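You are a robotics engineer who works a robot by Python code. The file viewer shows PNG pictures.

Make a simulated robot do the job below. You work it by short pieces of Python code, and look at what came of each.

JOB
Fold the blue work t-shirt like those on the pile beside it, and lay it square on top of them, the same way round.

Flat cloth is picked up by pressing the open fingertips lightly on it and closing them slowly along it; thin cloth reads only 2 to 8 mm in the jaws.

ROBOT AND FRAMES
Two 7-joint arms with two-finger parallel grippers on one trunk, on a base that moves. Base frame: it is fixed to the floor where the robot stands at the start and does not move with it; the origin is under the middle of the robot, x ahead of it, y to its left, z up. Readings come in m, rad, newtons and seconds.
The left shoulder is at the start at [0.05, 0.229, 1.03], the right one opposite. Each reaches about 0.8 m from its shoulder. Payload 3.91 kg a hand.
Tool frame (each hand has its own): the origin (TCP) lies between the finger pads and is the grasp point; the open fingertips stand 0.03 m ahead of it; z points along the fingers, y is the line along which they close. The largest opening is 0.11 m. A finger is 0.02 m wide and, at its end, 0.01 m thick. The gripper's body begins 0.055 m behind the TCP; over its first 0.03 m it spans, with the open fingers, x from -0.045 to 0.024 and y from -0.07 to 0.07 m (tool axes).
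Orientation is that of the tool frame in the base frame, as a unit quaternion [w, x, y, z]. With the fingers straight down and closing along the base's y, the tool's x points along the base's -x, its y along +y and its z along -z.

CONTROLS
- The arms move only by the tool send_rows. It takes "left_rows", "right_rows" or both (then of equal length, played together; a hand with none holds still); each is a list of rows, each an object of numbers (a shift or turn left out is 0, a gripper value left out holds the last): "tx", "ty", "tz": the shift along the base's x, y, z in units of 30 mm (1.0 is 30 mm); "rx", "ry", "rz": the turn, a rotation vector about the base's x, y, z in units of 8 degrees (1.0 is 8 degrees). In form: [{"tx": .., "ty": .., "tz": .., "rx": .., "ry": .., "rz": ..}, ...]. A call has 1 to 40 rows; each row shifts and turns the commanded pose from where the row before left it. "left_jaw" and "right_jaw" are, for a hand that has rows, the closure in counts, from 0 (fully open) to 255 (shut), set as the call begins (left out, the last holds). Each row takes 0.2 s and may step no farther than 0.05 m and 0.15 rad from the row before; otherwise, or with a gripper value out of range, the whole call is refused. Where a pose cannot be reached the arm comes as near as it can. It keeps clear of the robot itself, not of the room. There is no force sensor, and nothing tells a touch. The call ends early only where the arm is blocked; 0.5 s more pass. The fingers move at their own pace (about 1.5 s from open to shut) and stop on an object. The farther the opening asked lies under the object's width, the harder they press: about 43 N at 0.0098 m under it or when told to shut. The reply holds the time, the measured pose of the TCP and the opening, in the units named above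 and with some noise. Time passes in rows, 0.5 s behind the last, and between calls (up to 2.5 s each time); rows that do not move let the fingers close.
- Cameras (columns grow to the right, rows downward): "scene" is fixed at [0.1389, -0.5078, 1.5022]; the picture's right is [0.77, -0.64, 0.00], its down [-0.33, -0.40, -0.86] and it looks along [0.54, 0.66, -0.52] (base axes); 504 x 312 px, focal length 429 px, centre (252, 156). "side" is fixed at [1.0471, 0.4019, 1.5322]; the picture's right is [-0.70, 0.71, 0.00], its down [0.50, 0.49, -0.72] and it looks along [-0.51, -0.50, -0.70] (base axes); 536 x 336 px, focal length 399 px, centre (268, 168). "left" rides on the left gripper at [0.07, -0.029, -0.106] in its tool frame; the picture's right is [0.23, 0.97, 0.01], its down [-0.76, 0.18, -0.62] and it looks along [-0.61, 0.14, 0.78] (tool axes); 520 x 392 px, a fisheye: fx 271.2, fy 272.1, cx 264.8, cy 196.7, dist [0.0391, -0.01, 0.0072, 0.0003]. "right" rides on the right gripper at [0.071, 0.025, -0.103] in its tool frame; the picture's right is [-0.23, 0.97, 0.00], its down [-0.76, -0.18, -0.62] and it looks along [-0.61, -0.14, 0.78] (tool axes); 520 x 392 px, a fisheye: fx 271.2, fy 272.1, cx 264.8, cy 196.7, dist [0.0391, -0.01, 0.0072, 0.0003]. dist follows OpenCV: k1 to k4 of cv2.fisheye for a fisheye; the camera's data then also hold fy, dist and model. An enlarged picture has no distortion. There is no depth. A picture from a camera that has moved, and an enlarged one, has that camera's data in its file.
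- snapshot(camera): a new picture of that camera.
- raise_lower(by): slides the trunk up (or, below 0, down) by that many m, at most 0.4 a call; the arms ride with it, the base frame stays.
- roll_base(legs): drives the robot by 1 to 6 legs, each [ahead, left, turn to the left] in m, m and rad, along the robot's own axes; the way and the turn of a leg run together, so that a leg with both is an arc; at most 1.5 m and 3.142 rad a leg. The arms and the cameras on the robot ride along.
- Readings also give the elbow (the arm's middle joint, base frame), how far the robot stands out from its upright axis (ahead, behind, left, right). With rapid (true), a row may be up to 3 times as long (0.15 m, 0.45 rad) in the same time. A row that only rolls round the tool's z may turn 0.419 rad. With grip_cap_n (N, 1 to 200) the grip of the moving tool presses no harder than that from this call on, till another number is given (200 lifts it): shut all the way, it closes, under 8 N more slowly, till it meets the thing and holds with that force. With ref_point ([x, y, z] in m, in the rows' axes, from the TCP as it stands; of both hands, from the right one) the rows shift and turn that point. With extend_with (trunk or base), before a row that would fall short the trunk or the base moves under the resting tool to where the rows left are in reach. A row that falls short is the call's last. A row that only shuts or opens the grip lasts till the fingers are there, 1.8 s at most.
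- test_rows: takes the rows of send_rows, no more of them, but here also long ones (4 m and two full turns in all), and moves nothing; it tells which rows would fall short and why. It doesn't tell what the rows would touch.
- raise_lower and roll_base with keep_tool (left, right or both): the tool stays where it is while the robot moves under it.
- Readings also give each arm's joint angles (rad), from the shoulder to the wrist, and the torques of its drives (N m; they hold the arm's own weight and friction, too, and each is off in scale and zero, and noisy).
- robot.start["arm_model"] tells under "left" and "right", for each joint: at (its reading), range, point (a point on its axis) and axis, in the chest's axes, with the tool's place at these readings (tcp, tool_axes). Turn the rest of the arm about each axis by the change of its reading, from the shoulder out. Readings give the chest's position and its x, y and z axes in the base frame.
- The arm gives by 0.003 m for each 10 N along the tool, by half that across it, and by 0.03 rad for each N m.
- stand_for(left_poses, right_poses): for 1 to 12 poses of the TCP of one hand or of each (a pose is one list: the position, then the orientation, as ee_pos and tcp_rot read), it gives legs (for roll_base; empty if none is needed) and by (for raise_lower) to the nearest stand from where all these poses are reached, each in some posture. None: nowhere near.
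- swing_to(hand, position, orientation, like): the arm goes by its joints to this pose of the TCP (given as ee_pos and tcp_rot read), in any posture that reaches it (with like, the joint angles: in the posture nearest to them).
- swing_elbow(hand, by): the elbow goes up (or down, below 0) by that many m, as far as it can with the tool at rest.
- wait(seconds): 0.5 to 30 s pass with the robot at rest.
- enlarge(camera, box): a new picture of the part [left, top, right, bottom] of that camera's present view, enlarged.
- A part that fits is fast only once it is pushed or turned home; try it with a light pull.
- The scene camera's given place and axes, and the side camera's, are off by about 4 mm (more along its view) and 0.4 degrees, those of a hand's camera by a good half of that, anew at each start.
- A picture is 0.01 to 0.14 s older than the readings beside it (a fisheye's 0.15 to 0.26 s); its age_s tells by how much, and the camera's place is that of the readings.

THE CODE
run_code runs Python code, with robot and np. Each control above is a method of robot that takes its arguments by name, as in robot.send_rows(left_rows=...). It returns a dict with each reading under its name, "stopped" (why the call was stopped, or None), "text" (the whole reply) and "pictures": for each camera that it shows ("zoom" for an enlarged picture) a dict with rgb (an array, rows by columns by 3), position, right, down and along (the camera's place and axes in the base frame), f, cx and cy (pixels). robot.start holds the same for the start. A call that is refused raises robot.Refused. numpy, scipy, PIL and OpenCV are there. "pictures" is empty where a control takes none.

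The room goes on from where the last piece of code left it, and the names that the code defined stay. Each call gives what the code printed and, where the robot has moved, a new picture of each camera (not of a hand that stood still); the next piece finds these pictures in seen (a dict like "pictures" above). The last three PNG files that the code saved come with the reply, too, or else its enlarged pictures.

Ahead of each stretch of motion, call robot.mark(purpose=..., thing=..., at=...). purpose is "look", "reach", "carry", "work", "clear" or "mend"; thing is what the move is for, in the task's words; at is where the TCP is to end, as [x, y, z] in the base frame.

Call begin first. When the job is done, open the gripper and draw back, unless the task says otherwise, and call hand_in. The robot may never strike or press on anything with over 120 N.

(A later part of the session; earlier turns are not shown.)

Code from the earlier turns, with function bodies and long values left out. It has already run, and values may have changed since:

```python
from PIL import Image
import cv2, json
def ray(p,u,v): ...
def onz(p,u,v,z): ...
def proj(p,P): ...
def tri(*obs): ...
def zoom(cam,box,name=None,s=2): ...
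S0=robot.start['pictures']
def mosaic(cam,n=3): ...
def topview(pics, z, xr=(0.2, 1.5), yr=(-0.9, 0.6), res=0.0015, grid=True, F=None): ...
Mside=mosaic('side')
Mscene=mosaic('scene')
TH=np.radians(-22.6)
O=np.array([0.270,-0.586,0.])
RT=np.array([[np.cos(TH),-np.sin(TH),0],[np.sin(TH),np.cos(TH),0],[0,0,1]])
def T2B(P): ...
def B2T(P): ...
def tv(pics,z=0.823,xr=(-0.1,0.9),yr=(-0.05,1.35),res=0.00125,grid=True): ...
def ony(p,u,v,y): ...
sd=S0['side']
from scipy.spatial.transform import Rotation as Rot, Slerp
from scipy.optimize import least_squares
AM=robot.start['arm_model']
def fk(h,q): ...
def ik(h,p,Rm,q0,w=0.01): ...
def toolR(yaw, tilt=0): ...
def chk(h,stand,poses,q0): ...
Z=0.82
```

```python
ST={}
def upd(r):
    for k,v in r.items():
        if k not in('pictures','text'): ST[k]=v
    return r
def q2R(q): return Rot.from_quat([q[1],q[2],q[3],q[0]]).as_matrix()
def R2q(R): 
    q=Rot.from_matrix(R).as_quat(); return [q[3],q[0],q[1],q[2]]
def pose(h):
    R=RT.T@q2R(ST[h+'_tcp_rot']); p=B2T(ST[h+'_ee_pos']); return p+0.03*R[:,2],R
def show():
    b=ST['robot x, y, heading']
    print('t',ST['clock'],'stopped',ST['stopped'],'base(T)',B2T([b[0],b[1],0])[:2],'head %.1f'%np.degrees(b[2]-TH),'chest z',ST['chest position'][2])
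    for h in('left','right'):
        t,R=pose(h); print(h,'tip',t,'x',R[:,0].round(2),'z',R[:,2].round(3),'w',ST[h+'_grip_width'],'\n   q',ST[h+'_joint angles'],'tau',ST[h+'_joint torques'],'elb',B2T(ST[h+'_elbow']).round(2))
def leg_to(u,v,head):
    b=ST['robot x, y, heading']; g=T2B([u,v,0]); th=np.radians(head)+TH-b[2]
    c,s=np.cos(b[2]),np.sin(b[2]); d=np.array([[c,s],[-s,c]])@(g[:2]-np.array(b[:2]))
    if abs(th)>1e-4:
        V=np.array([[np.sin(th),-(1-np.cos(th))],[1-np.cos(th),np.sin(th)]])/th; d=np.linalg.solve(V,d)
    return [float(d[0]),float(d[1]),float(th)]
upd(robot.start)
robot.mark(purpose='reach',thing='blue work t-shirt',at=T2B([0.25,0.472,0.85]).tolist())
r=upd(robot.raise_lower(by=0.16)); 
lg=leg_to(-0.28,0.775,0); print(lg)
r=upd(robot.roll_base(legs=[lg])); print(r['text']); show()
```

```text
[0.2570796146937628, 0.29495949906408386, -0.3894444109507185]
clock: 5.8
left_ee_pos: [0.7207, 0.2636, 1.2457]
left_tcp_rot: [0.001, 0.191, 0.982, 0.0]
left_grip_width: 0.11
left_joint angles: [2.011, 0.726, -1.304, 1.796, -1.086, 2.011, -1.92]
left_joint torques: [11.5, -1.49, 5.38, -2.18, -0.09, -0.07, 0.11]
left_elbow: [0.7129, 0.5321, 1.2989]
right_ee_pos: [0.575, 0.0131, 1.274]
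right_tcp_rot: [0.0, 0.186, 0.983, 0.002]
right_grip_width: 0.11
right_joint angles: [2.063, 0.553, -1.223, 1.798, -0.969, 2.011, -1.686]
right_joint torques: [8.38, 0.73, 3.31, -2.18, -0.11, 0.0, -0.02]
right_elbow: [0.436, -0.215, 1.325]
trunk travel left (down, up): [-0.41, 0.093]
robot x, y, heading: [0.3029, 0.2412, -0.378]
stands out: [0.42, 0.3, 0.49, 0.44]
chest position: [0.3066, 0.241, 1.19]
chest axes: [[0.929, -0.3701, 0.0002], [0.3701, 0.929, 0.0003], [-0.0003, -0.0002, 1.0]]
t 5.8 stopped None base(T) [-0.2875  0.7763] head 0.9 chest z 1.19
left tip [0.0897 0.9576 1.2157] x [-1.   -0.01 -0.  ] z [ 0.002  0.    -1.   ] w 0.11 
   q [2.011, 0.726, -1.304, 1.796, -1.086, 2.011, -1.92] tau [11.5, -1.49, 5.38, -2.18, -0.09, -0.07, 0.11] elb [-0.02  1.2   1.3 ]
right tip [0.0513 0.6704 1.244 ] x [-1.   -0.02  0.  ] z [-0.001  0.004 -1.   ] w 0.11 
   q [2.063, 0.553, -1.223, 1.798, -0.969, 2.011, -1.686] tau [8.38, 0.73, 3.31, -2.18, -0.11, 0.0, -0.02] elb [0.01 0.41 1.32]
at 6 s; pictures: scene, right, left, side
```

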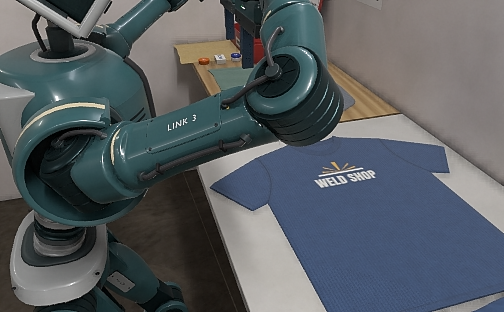

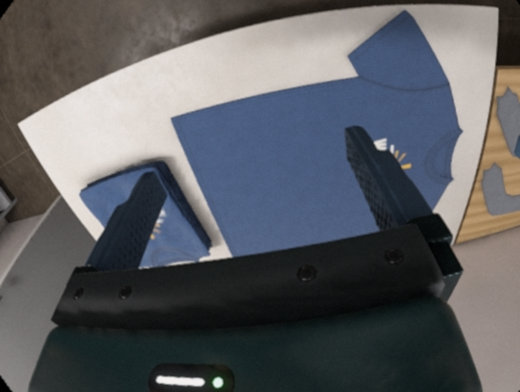

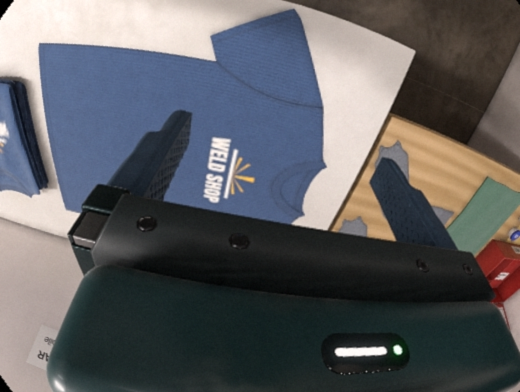

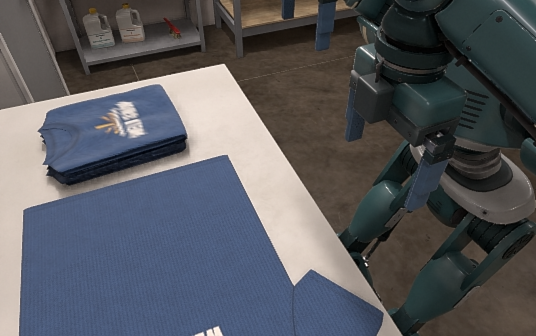

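```python
S1=dict(seen)
Image.fromarray(tv([S1['left']])).save('a.png')
Image.fromarray(tv([S1['right']])).save('b.png')
Image.fromarray(tv(mosaic('scene'))).save('c.png')
```

```text
at 6 s; pictures: a.png, b.png, c.png
```

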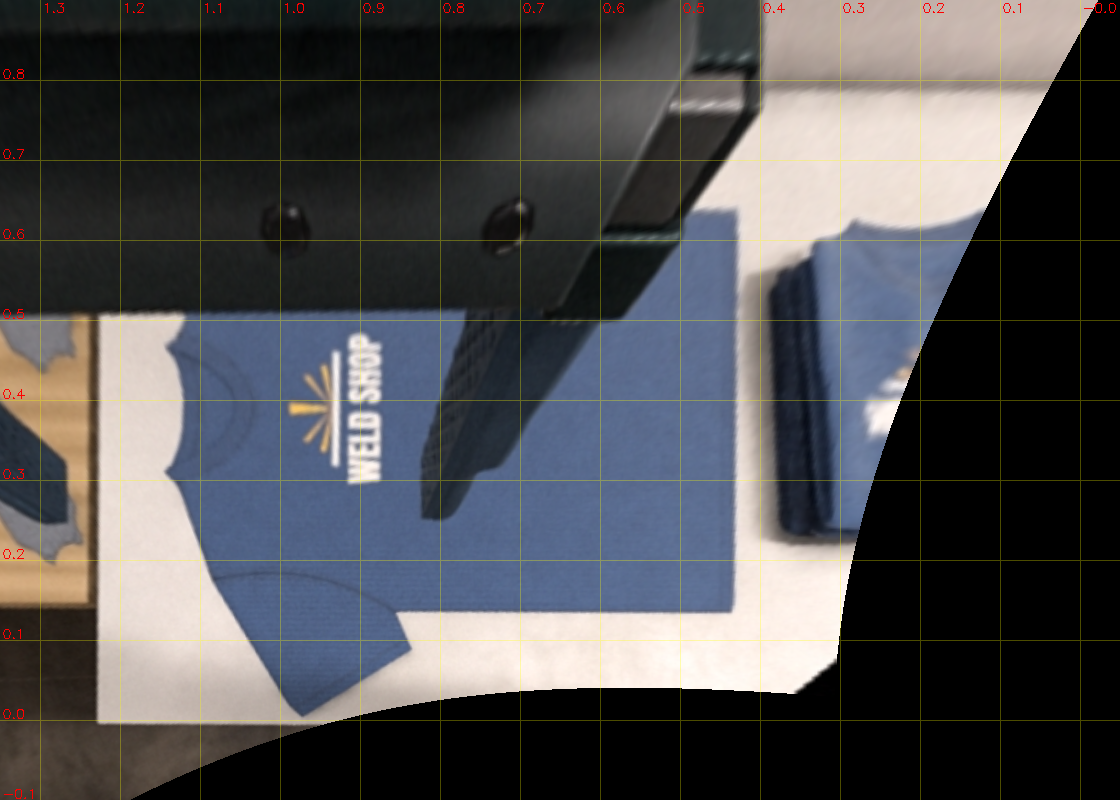

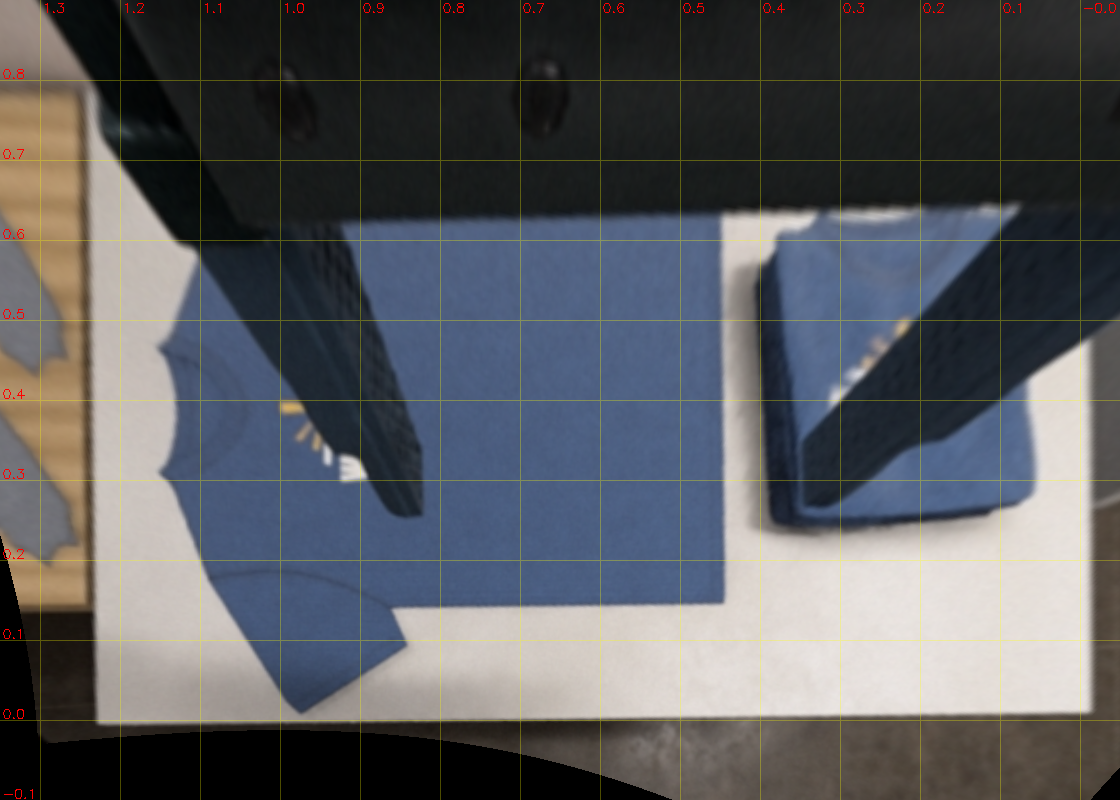

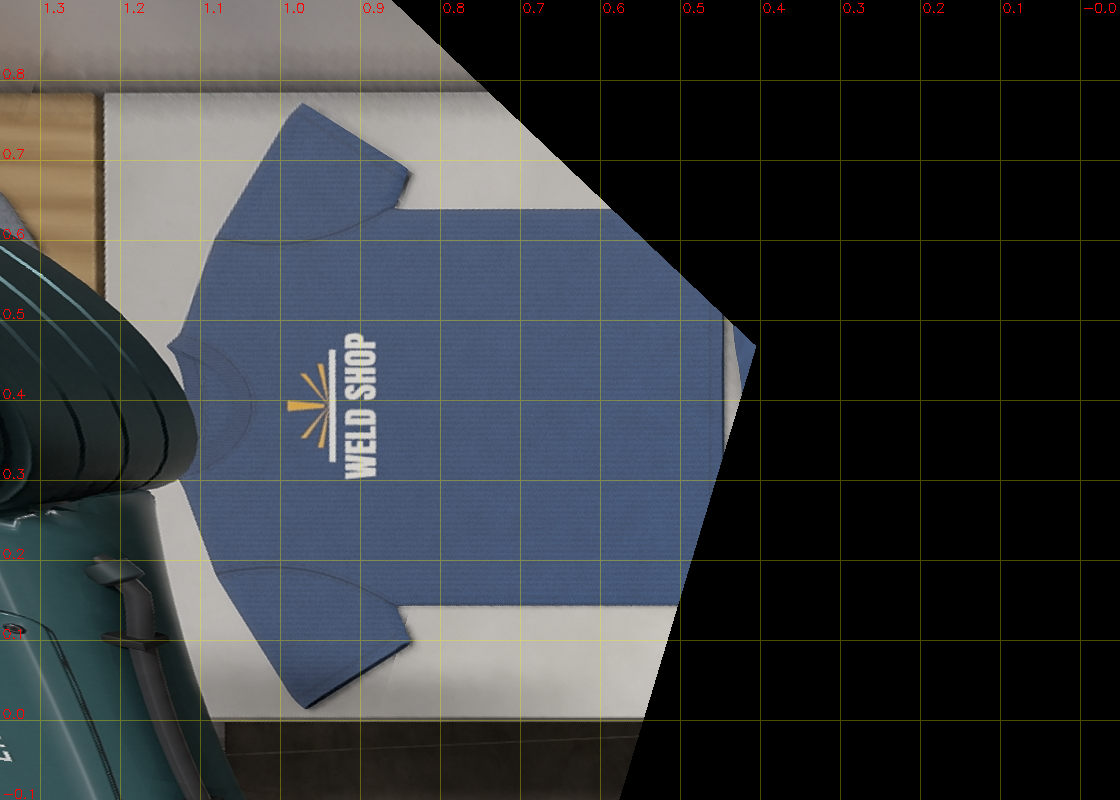

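```python
from scipy.interpolate import PchipInterpolator
CMD={}
def sync():
    for h in('left','right'): CMD[h]=pose(h)
def cnt(w): return int(round(255*(1-w/0.11)))
def mkrows(h,seq):
    tip,R=CMD[h]; rows=[]
    for t2,R2 in seq:
        d=RT@((t2-0.03*R2[:,2])-(tip-0.03*R[:,2]))/0.03
        w=RT@Rot.from_matrix(R2@R.T).as_rotvec()/np.radians(8)
        rows.append(dict(tx=float(d[0]),ty=float(d[1]),tz=float(d[2]),rx=float(w[0]),ry=float(w[1]),rz=float(w[2])))
        tip,R=t2,R2
    return rows
def ease(n,a=0.25,b=None):
    b=a if b is None else b
    t=(np.arange(n)+0.5)/n; v=np.minimum(1,np.minimum(t/max(a,1e-6),(1-t)/max(b,1e-6))); s=np.cumsum(v); return s/s[-1]
def path(h,wps,n,knots=None,a=0.25,b=None):
    P=np.array([CMD[h][0]]+[w[0] for w in wps],float); Rs=[CMD[h][1]]+[w[1] for w in wps]
    if knots is None:
        k=np.r_[0,np.cumsum(np.linalg.norm(np.diff(P,axis=0),axis=1)+1e-6)]
    else: k=np.array(knots,float)
    k=k/k[-1]; s=np.clip(ease(n,a,b),0,1)
    pp=PchipInterpolator(k,P)(s); rr=Slerp(k,Rot.from_matrix(np.array(Rs)))(s).as_matrix()
    return list(zip(pp,rr))
def go(L=None,R=None,lw=None,rw=None,test=False,**kw):
    args={}
    if L is not None: args['left_rows']=mkrows('left',L)
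    if R is not None: args['right_rows']=mkrows('right',R)
    if test:
        r=robot.test_rows(**args); print(r['text']); return r
    if lw is not None: args['left_jaw']=cnt(lw)
    if rw is not None: args['right_jaw']=cnt(rw)
    r=upd(robot.send_rows(**args,**kw))
    if L is not None: CMD['left']=L[-1]
    if R is not None: CMD['right']=R[-1]
    if r['stopped']: print('STOPPED',r['text'])
    return r
sync()
RL=toolR(-90); RR=toolR(90)
L=path('left',[([0.235,1.06,1.05],toolR(-105)),([0.25,1.075,0.93],RL)],16,knots=[0,0.68,1])
R=path('right',[([0.23,0.50,1.06],toolR(105)),([0.25,0.472,0.93],RR)],16,knots=[0,0.68,1])
r=go(L,R,test=True)
```

```text
every row is in reach
at 6 s; pictures: scene, side
```

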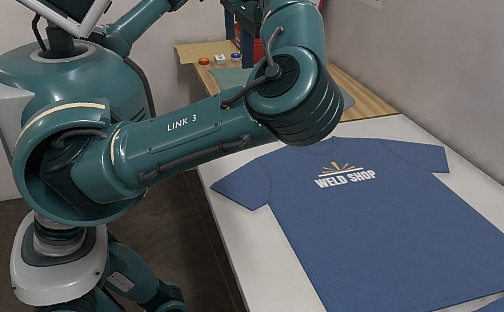

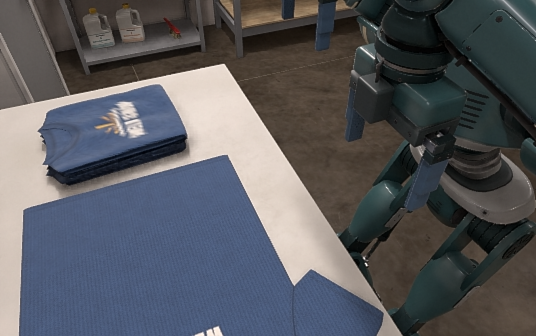

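```python
robot.mark(purpose='reach',thing='blue work t-shirt (near fold line, shoulder and hem)',at=T2B([0.25,0.472,0.855]).tolist())
r=go(L,R,lw=0.06,rw=0.06); show()
```

```text
Traceback (most recent call last):
  File "code12", line 3, in <module>
    r=go(L,R,lw=0.06,rw=0.06); show()
  File "code11", line 34, in go
    r=upd(robot.send_rows(**args,**kw))
          ~~~~~~~~~~~~~~~^^^^^^^^^^^^^
Refused: row 5 steps farther than a row can; nothing moved
at 6 s; pictures: scene, side
```

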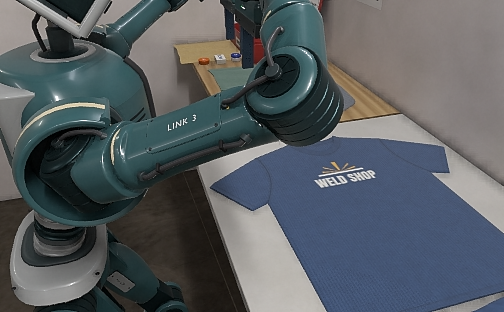

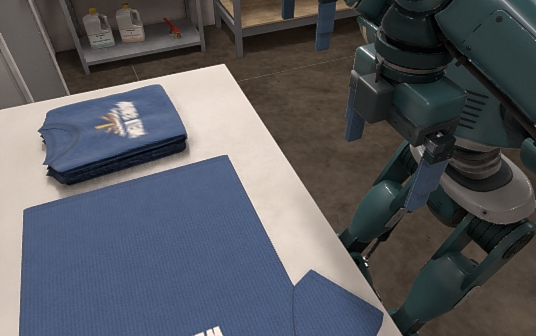

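```python
L=path('left',[([0.235,1.06,1.05],toolR(-105)),([0.25,1.075,0.93],RL)],19,knots=[0,0.68,1],a=0.2)
R=path('right',[([0.23,0.50,1.06],toolR(105)),([0.25,0.472,0.93],RR)],19,knots=[0,0.68,1],a=0.2)
r=go(L,R,lw=0.06,rw=0.06); show()
```

```text
t 10.1 stopped None base(T) [-0.2872  0.7766] head 0.9 chest z 1.1895
left tip [0.2501 1.0757 0.9296] x [-0. -1. -0.] z [-0.001  0.003 -1.   ] w 0.0596 
   q [1.726, 0.773, -1.95, 1.393, -1.41, 1.33, -1.011] tau [14.28, -1.36, 6.35, -1.21, -0.1, -0.17, 0.13] elb [-0.01  1.21  1.22]
right tip [0.2505 0.4721 0.9295] x [ 0.  1. -0.] z [-0.003 -0.001 -1.   ] w 0.0596 
   q [1.719, 0.841, -1.932, 1.419, -1.429, 1.344, -1.011] tau [10.02, -0.25, 4.53, -0.75, -0.12, -0.01, 0.05] elb [-0.01  0.33  1.22]
at 10 s; pictures: scene, right, left, side
```

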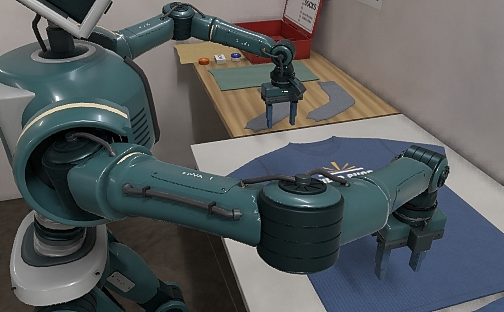

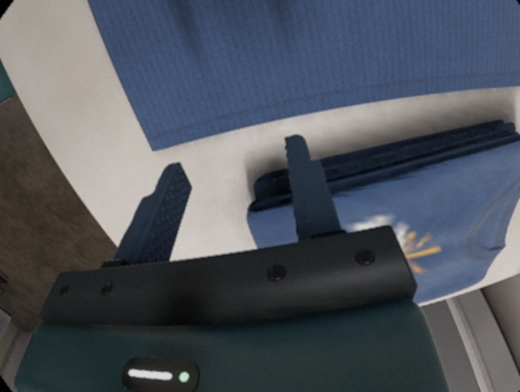

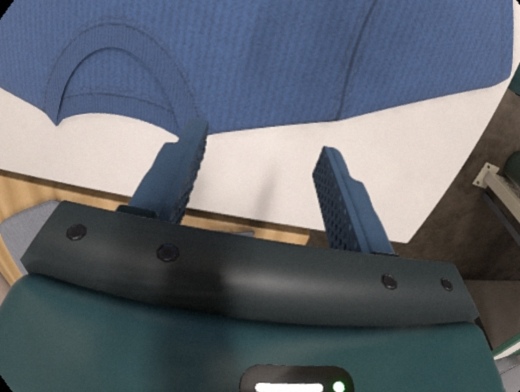

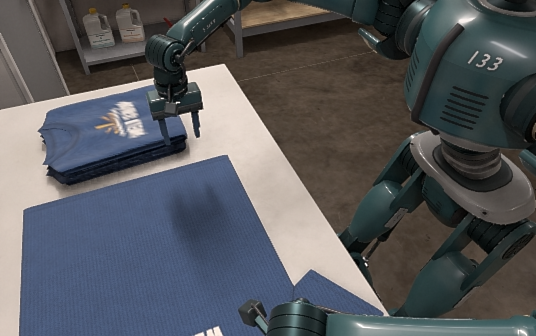

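```python
S2=dict(seen)
def crop(p,c,r=20,s=12):
    x0=int(c[0])-r;y0=int(c[1])-r
    im=Image.fromarray(p['rgb']).crop((x0,y0,x0+2*r,y0+2*r)).resize((2*r*s,2*r*s),Image.BICUBIC); return np.array(im),(x0,y0)
def sub(p,u,v,w=5):
    g=cv2.cvtColor(p['rgb'],cv2.COLOR_RGB2GRAY).astype(np.float32)
    c=cv2.cornerSubPix(g,np.array([[[u-.5,v-.5]]],np.float32),(w,w),(-1,-1),(3,50,0.01))[0,0]+0.5
    return float(c[0]),float(c[1])
def multi(PT,pics,w=4):
    obs=[]
    for p in pics:
        uv=proj(p,T2B(PT))[0]; c=sub(p,*uv,w); obs.append((p,*c)); print('   ',uv.round(1),np.round(c,1),B2T(onz(p,*c,0.825)))
    X,e=tri(*obs); print(B2T(X),np.round(e,4)); return B2T(X)
multi([0.14,0.447,0.827],[S0['right'],S1['right'],S2['right']])
multi([0.14,0.447,0.827],[S0['left'],S1['left'],S2['right']])
multi([0.465,1.14,0.827],[S1['left'],S2['left'],S1['right']])
multi([0,1.222,0.822],[S1['left'],S2['left'],S1['right']])
Image.fromarray(tv([S2['left']],z=0.828,xr=(-0.05,0.6),yr=(0.85,1.3),res=0.0006)).save('a.png')
Image.fromarray(tv([S2['right']],z=0.828,xr=(-0.05,0.7),yr=(0.0,0.65),res=0.0007)).save('b.png')
Image.fromarray(S2['right']['rgb']).resize((1040,784),Image.BICUBIC).save('c.png')
```

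```text
[229.6 205.4] [230.9 205.4] [0.1415 0.4495 0.825 ]
    [169.6 116.1] [170.7 118. ] [0.1454 0.4469 0.825 ]
    [150.7 150.7] [152.6 151.2] [0.1405 0.445  0.825 ]
[0.1426 0.4479 0.827 ] [0.0027 0.0021 0.0019]
    [ 40.4 146.4] [ 37.3 143.5] [0.1398 0.4372 0.825 ]
    [41.6 45.9] [39.3 43.1] [0.1341 0.4384 0.825 ]
    [150.7 150.7] [152.6 151.2] [0.1405 0.445  0.825 ]
[0.1368 0.4407 0.8252] [0.0029 0.0033 0.0048]
    [303.7 215.5] [304.9 215.2] [0.4649 1.1434 0.825 ]
    [ 58.6 123.2] [ 56.6 126.6] [0.4704 1.1458 0.825 ]
    [450.6 180.7] [453.7 179.5] [0.4643 1.1526 0.825 ]
[0.4461 1.1328 0.8487] [0.0014 0.0036 0.0023]
    [412.3  51.4] [415.9  51.3] [-0.0034  1.2278  0.825 ]
    [409.5 240.6] [407.1 243.2] [0.0042 1.2249 0.825 ]
    [496.    9.6] [498.5   8. ] [-0.0044  1.2272  0.825 ]
[-0.0039  1.232   0.8184] [0.0004 0.0008 0.0011]
at 10 s; pictures: a.png, b.png, c.png
```

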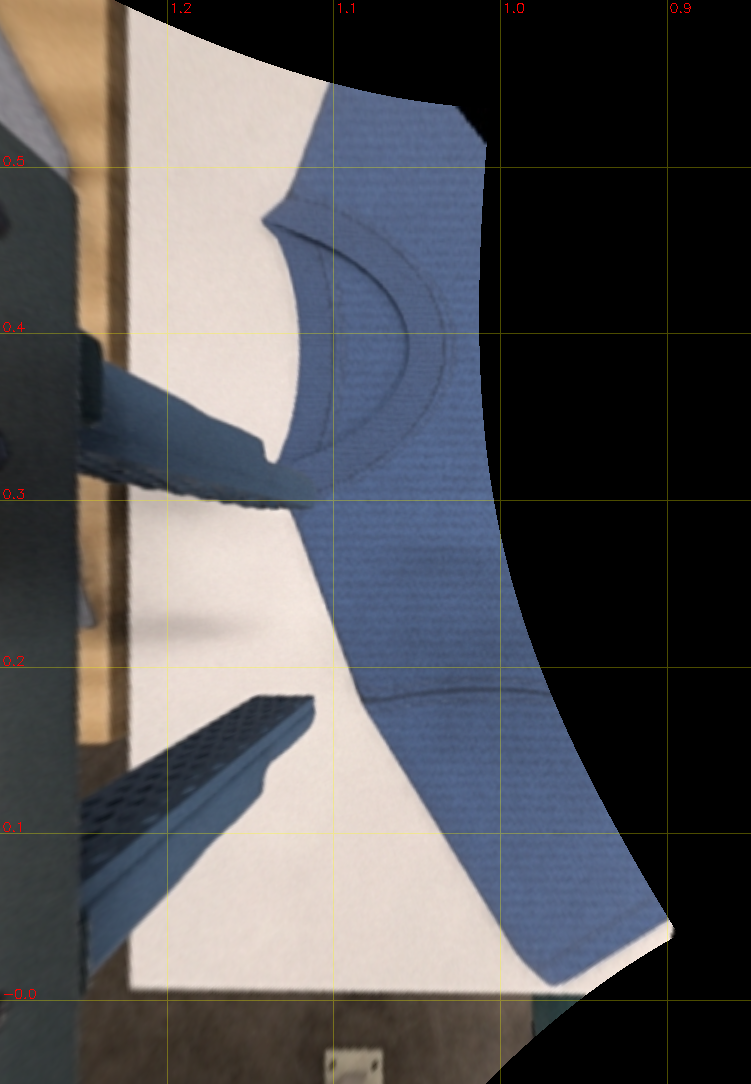

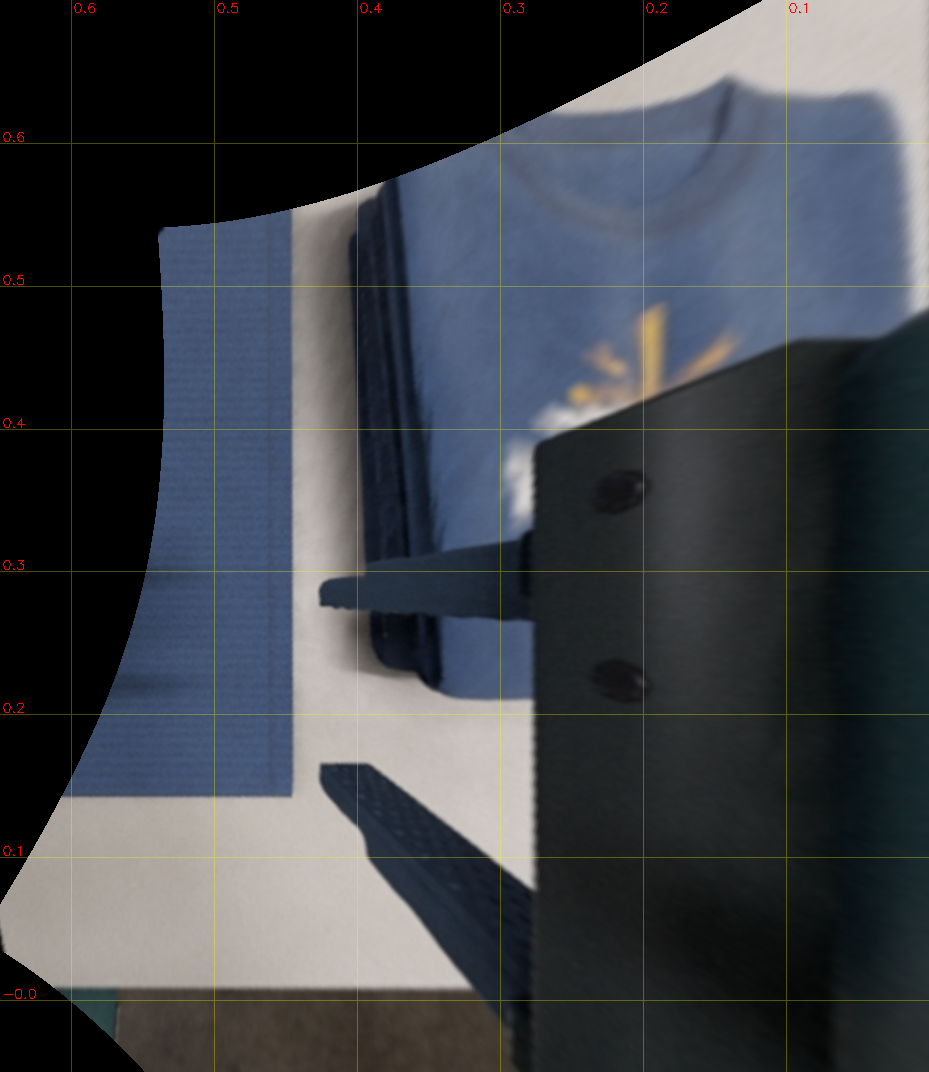

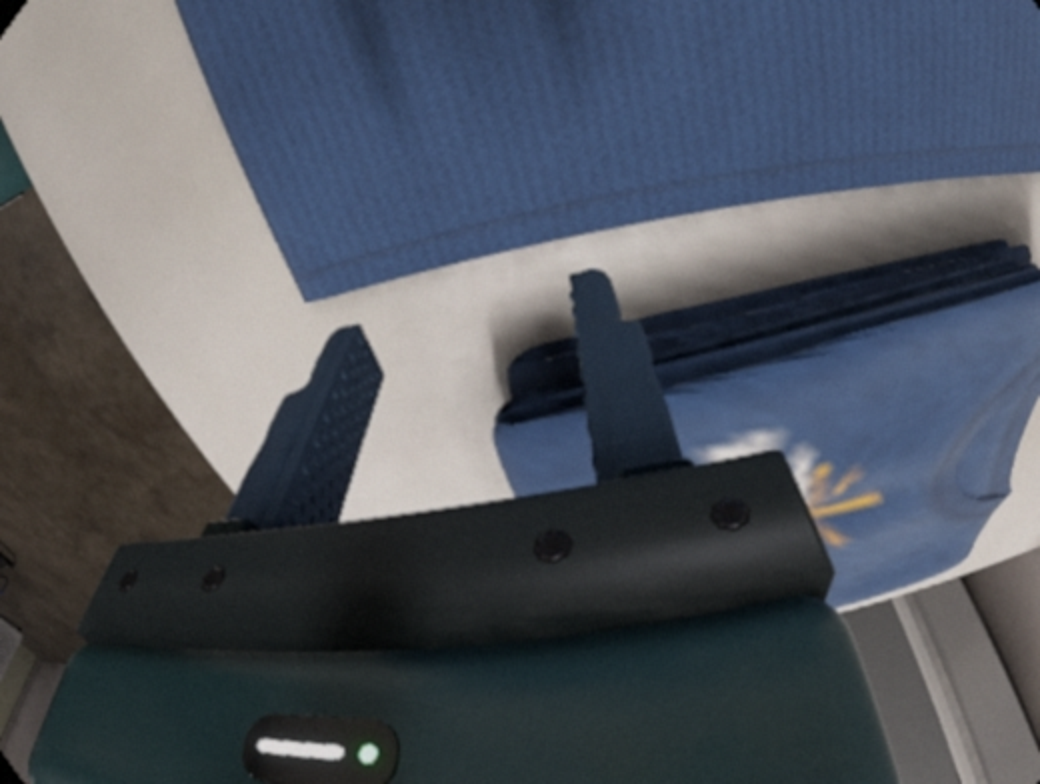

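```python
for z in (0.86,0.87,0.88):
    ims=[tv(Mside,z=z,xr=(0.18,0.62),yr=(0.08,0.46),res=0.0009),tv([S2['right']],z=z,xr=(0.18,0.62),yr=(0.08,0.46),res=0.0009),tv([S1['right']],z=z,xr=(0.18,0.62),yr=(0.08,0.46),res=0.0009)]
    Image.fromarray(np.hstack(ims)).save('p%d.png'%(z*100))
```

```text
at 10 s; pictures: p86.png, p87.png, p88.png
```

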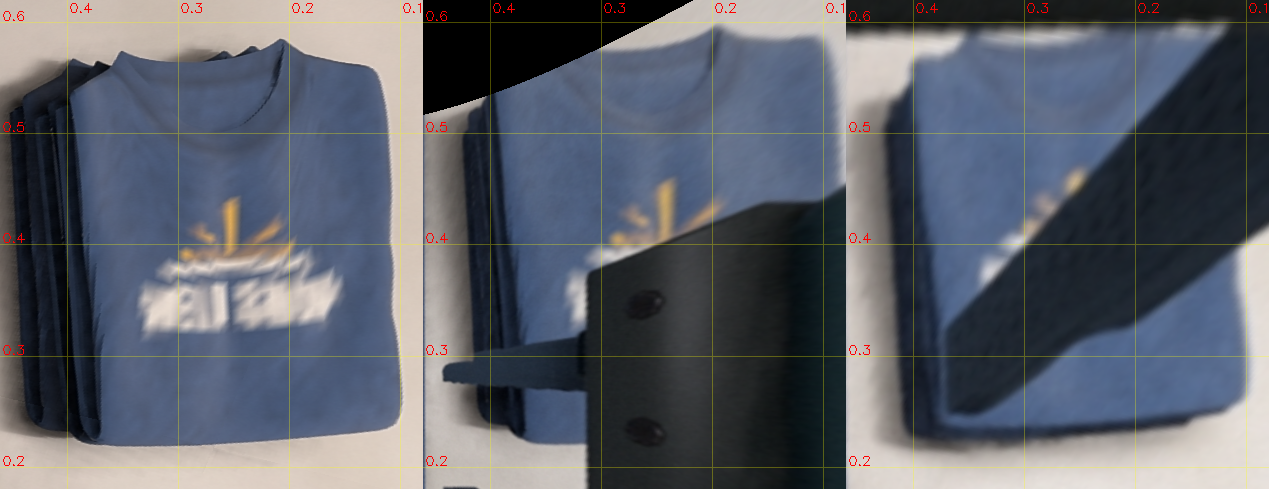

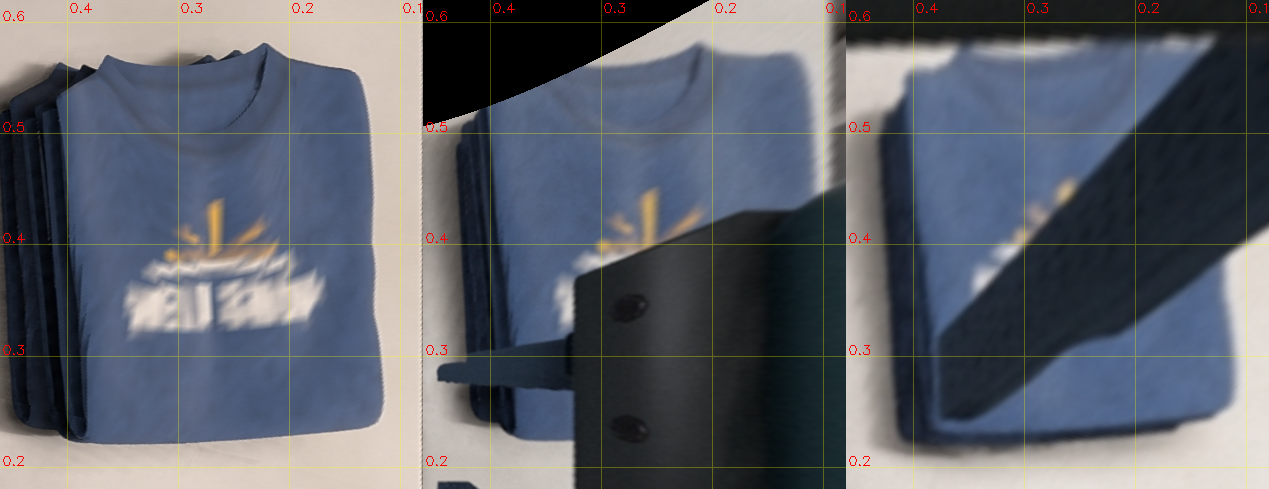

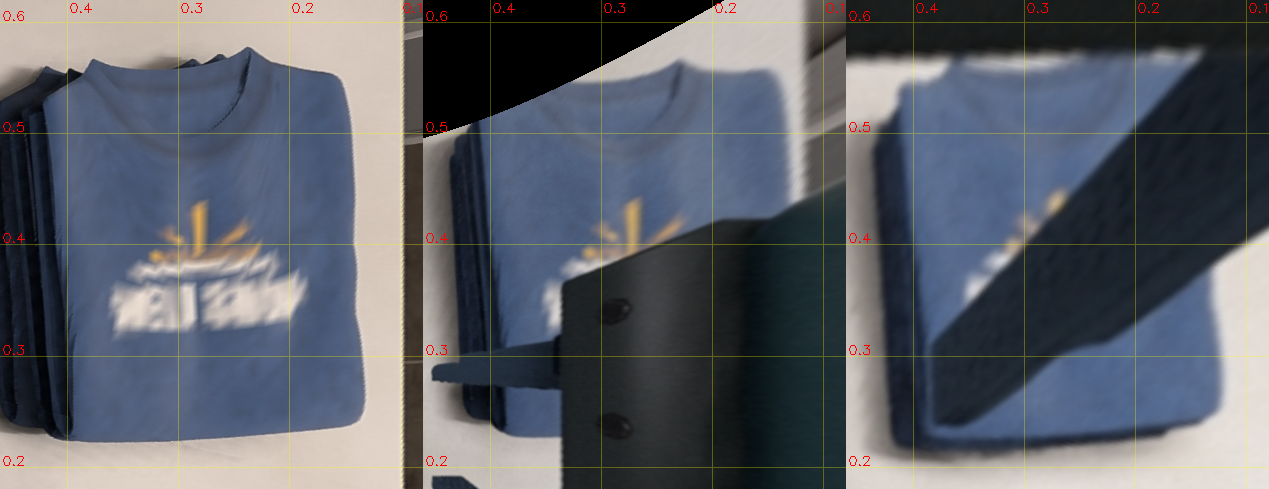

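```python
def jac(h):
    q=np.array(ST[h+'_joint angles']); p0=fk(h,q)[0]
    return np.stack([(fk(h,q+1e-4*np.eye(7)[i])[0]-p0)/1e-4 for i in range(7)],1)
def fz(h,tau0):
    J=jac(h)[2,:4]; d=(np.array(ST[h+'_joint torques'])-np.array(tau0))[:4]
    return -float(J@d/(J@J))
L=path('left',[([0.247,1.077,0.830],RL)],8,a=0.2,b=0.6)
R=path('right',[([0.247,0.469,0.830],RR)],8,a=0.2,b=0.6)
r=go(L,R); show()
tau0={h:ST[h+'_joint torques'] for h in('left','right')}
```

```text
t 12.0 stopped None base(T) [-0.2873  0.7765] head 0.9 chest z 1.1895
left tip [0.2476 1.0773 0.8298] x [-0. -1.  0.] z [ 0.  0. -1.] w 0.0596 
   q [1.529, 0.726, -1.974, 1.304, -1.484, 1.148, -1.023] tau [14.63, -0.14, 5.84, -1.03, -0.1, -0.14, 0.08] elb [0.   1.2  1.17]
right tip [0.2473 0.469  0.8298] x [0. 1. 0.] z [-0.003  0.002 -1.   ] w 0.0596 
   q [1.52, 0.798, -1.957, 1.33, -1.497, 1.155, -1.03] tau [10.97, 1.42, 4.21, -0.14, -0.14, 0.04, 0.02] elb [0.   0.34 1.17]
at 12 s; pictures: scene, right, left, side
```

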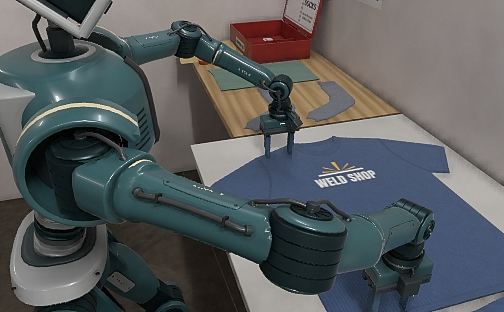

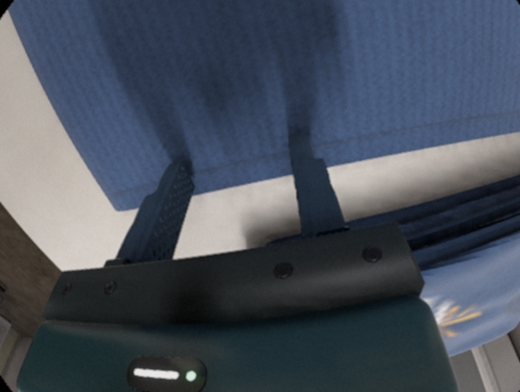

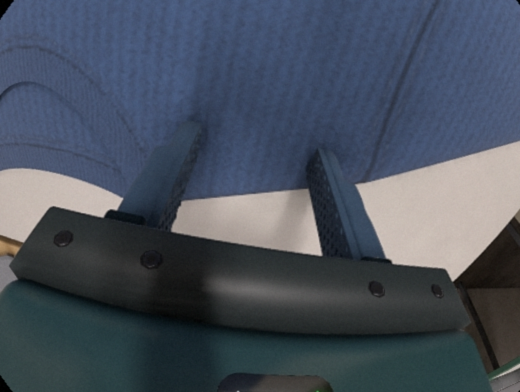

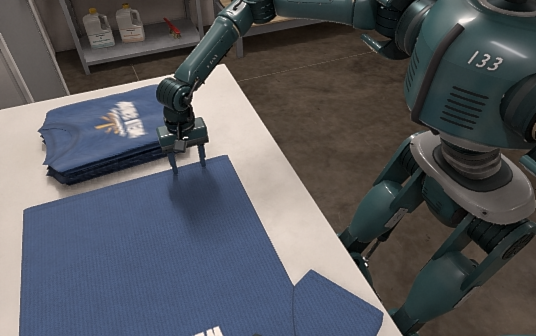

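```python
S3=dict(seen)
multi([0.141,0.445,0.826],[S2['right'],S3['right']])
def best_z(pa,pb,xr,yr):
    out=[]
    for z in np.arange(0.812,0.84,0.001):
        A=cv2.cvtColor(tv([pa],z,xr,yr,0.0006,False),cv2.COLOR_RGB2GRAY).astype(np.float32);B=cv2.cvtColor(tv([pb],z,xr,yr,0.0006,False),cv2.COLOR_RGB2GRAY).astype(np.float32)
        A=cv2.GaussianBlur(A,(0,0),1.5)-cv2.GaussianBlur(A,(0,0),8);B=cv2.GaussianBlur(B,(0,0),1.5)-cv2.GaussianBlur(B,(0,0),8)
        out.append((np.corrcoef(A.ravel(),B.ravel())[0,1],z))
    return sorted(out)[-3:]
print(best_z(S2['left'],S3['left'],(0.34,0.44),(1.02,1.13)))
print(best_z(S2['left'],S3['left'],(0.12,0.19),(1.01,1.07)))
print(best_z(S2['right'],S3['right'],(0.12,0.18),(0.43,0.52)))
a=zoom('side',[150,130,240,190],'a.png'); b=zoom('scene',[240,115,324,167],'b.png')
print(proj(a,T2B([[0.212,0.469,0.83],[0.282,0.469,0.83]]))*2,proj(b,T2B([[0.212,1.077,0.83],[0.282,1.077,0.83]]))*2)
```

```text
[152.7 151.6] [152.6 151.2] [0.1405 0.445  0.825 ]
    [115.1 212.2] [116.6 211.2] [0.1419 0.4449 0.825 ]
[0.1393 0.4437 0.8226] [0.0004 0.0004]
[(np.float64(0.7076751363705029), np.float64(0.8280000000000001)), (np.float64(0.7227423514438833), np.float64(0.8300000000000001)), (np.float64(0.726340353572208), np.float64(0.8290000000000001))]
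[(np.float64(0.9603617936958833), np.float64(0.8300000000000001)), (np.float64(0.9831311651384722), np.float64(0.8280000000000001)), (np.float64(0.9863703753502309), np.float64(0.8290000000000001))]
[(np.float64(0.7066100715003674), np.float64(0.8210000000000001)), (np.float64(0.7262372805133487), np.float64(0.8230000000000001)), (np.float64(0.7268060095480172), np.float64(0.8220000000000001))]
[[607.3424 388.2652]
 [302.8429 471.9938]] [[311.0063 480.6998]
 [570.0208 439.946 ]]
at 12 s; pictures: a.png, b.png
```

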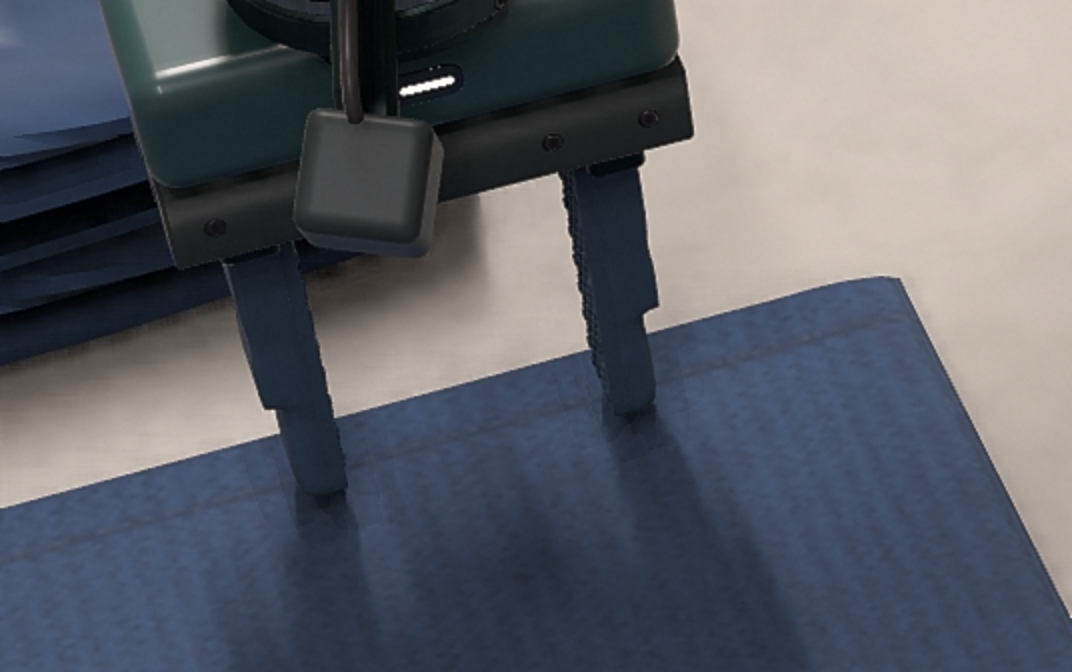

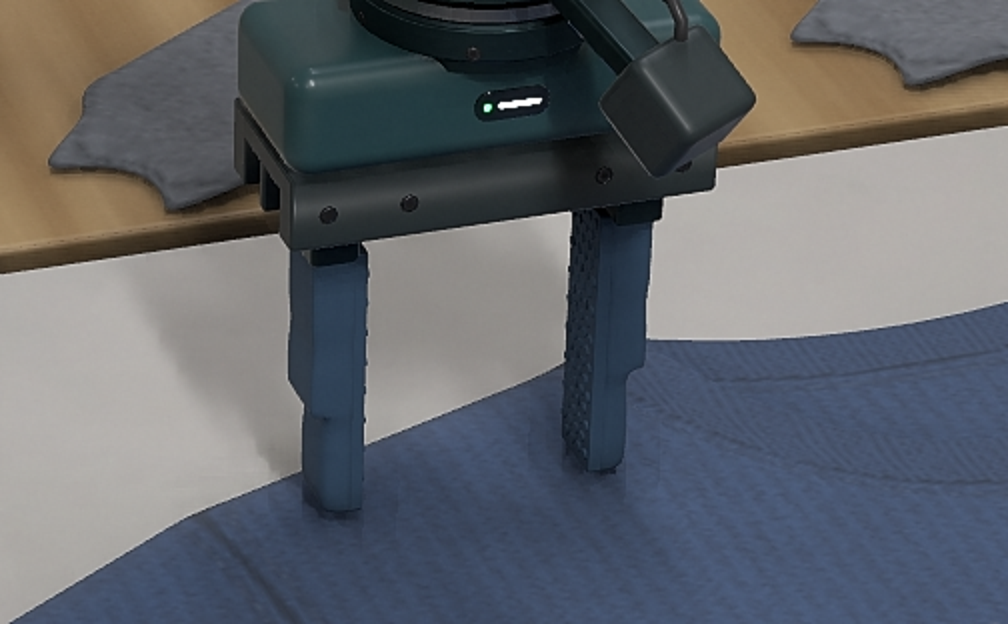

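```python
L=path('left',[([0.247,1.077,0.822],RL)],3)
R=path('right',[([0.247,0.469,0.818],RR)],3)
r=go(L,R); show()
print([fz(h,tau0[h]) for h in('left','right')])
a=zoom('side',[150,130,240,190],'a.png'); b=zoom('scene',[240,115,324,167],'b.png')
```

```text
t 13.1 stopped None base(T) [-0.2873  0.7765] head 0.9 chest z 1.1903
left tip [0.2479 1.0773 0.8251] x [-0. -1. -0.] z [ 0.003  0.001 -1.   ] w 0.0596 
   q [1.515, 0.719, -1.974, 1.29, -1.487, 1.136, -1.026] tau [12.76, 0.06, 4.7, -0.6, 0.04, -0.15, 0.1] elb [0.   1.2  1.17]
right tip [0.2477 0.4695 0.8211] x [0. 1. 0.] z [ 0.001  0.002 -1.   ] w 0.0596 
   q [1.513, 0.782, -1.983, 1.311, -1.487, 1.122, -1.035] tau [9.08, 1.13, 2.98, -0.33, -0.05, 0.05, -0.06] elb [0.   0.35 1.17]
[3.948388740590281, 4.063996191188765]
at 13 s; pictures: scene, right, left, side, a.png, b.png
```

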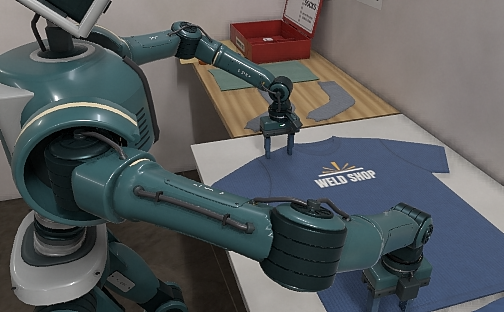

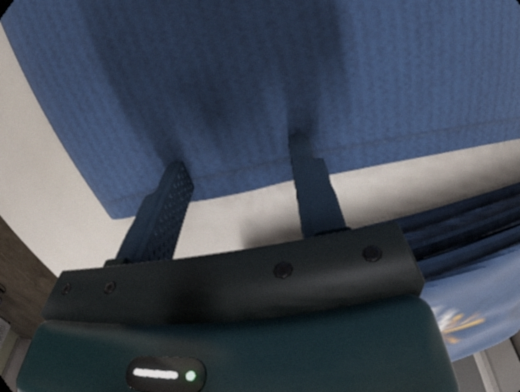

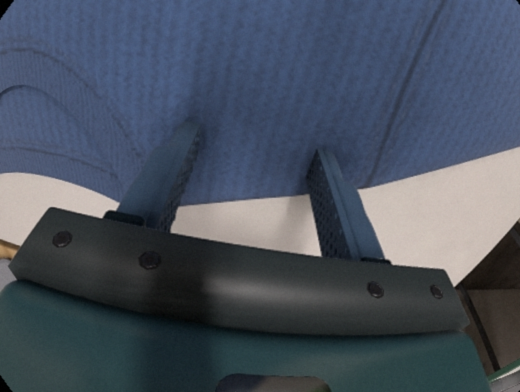

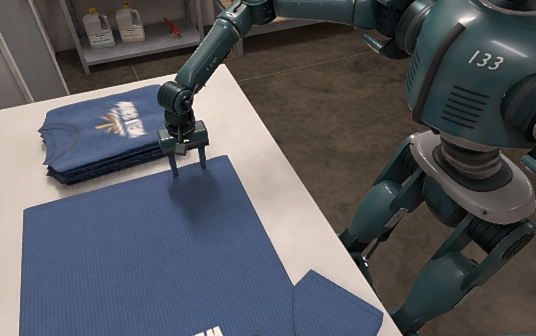

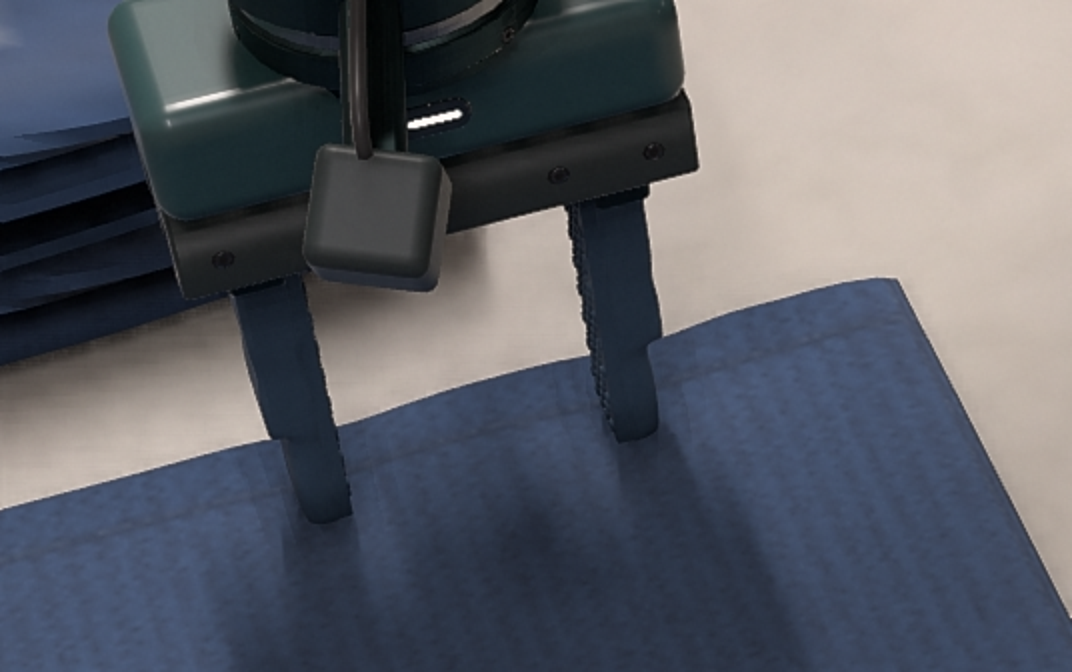

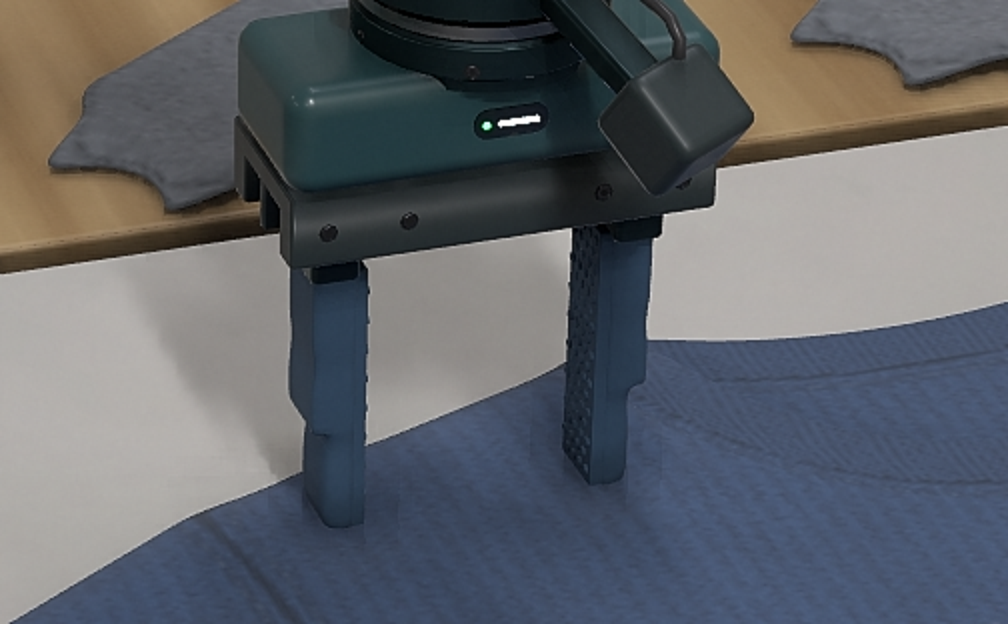

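```python
hold=lambda h,n:[CMD[h]]*n
r=go(hold('left',6),hold('right',6),lw=0,rw=0); show()
print([fz(h,tau0[h]) for h in('left','right')])
a=zoom('side',[150,130,240,190],'a.png'); b=zoom('scene',[240,115,324,167],'b.png')
```

```text
t 19.2 stopped None base(T) [-0.2872  0.7766] head 0.9 chest z 1.1903
left tip [0.2481 1.0771 0.8252] x [-0. -1.  0.] z [ 0.003 -0.002 -1.   ] w 0.005 
   q [1.515, 0.721, -1.972, 1.292, -1.487, 1.136, -1.028] tau [12.3, 0.74, 4.18, -1.06, -0.19, 0.01, 0.1] elb [0.   1.2  1.17]
right tip [0.2476 0.4699 0.8213] x [ 0.  1. -0.] z [ 0.002 -0.001 -1.   ] w 0.0045 
   q [1.515, 0.782, -1.983, 1.318, -1.494, 1.122, -1.028] tau [8.49, 1.33, 2.71, -0.14, -0.15, 0.29, 0.01] elb [0.   0.35 1.17]
[5.063300229231735, 5.2472286061252635]
at 19 s; pictures: scene, right, left, side, a.png, b.png
```

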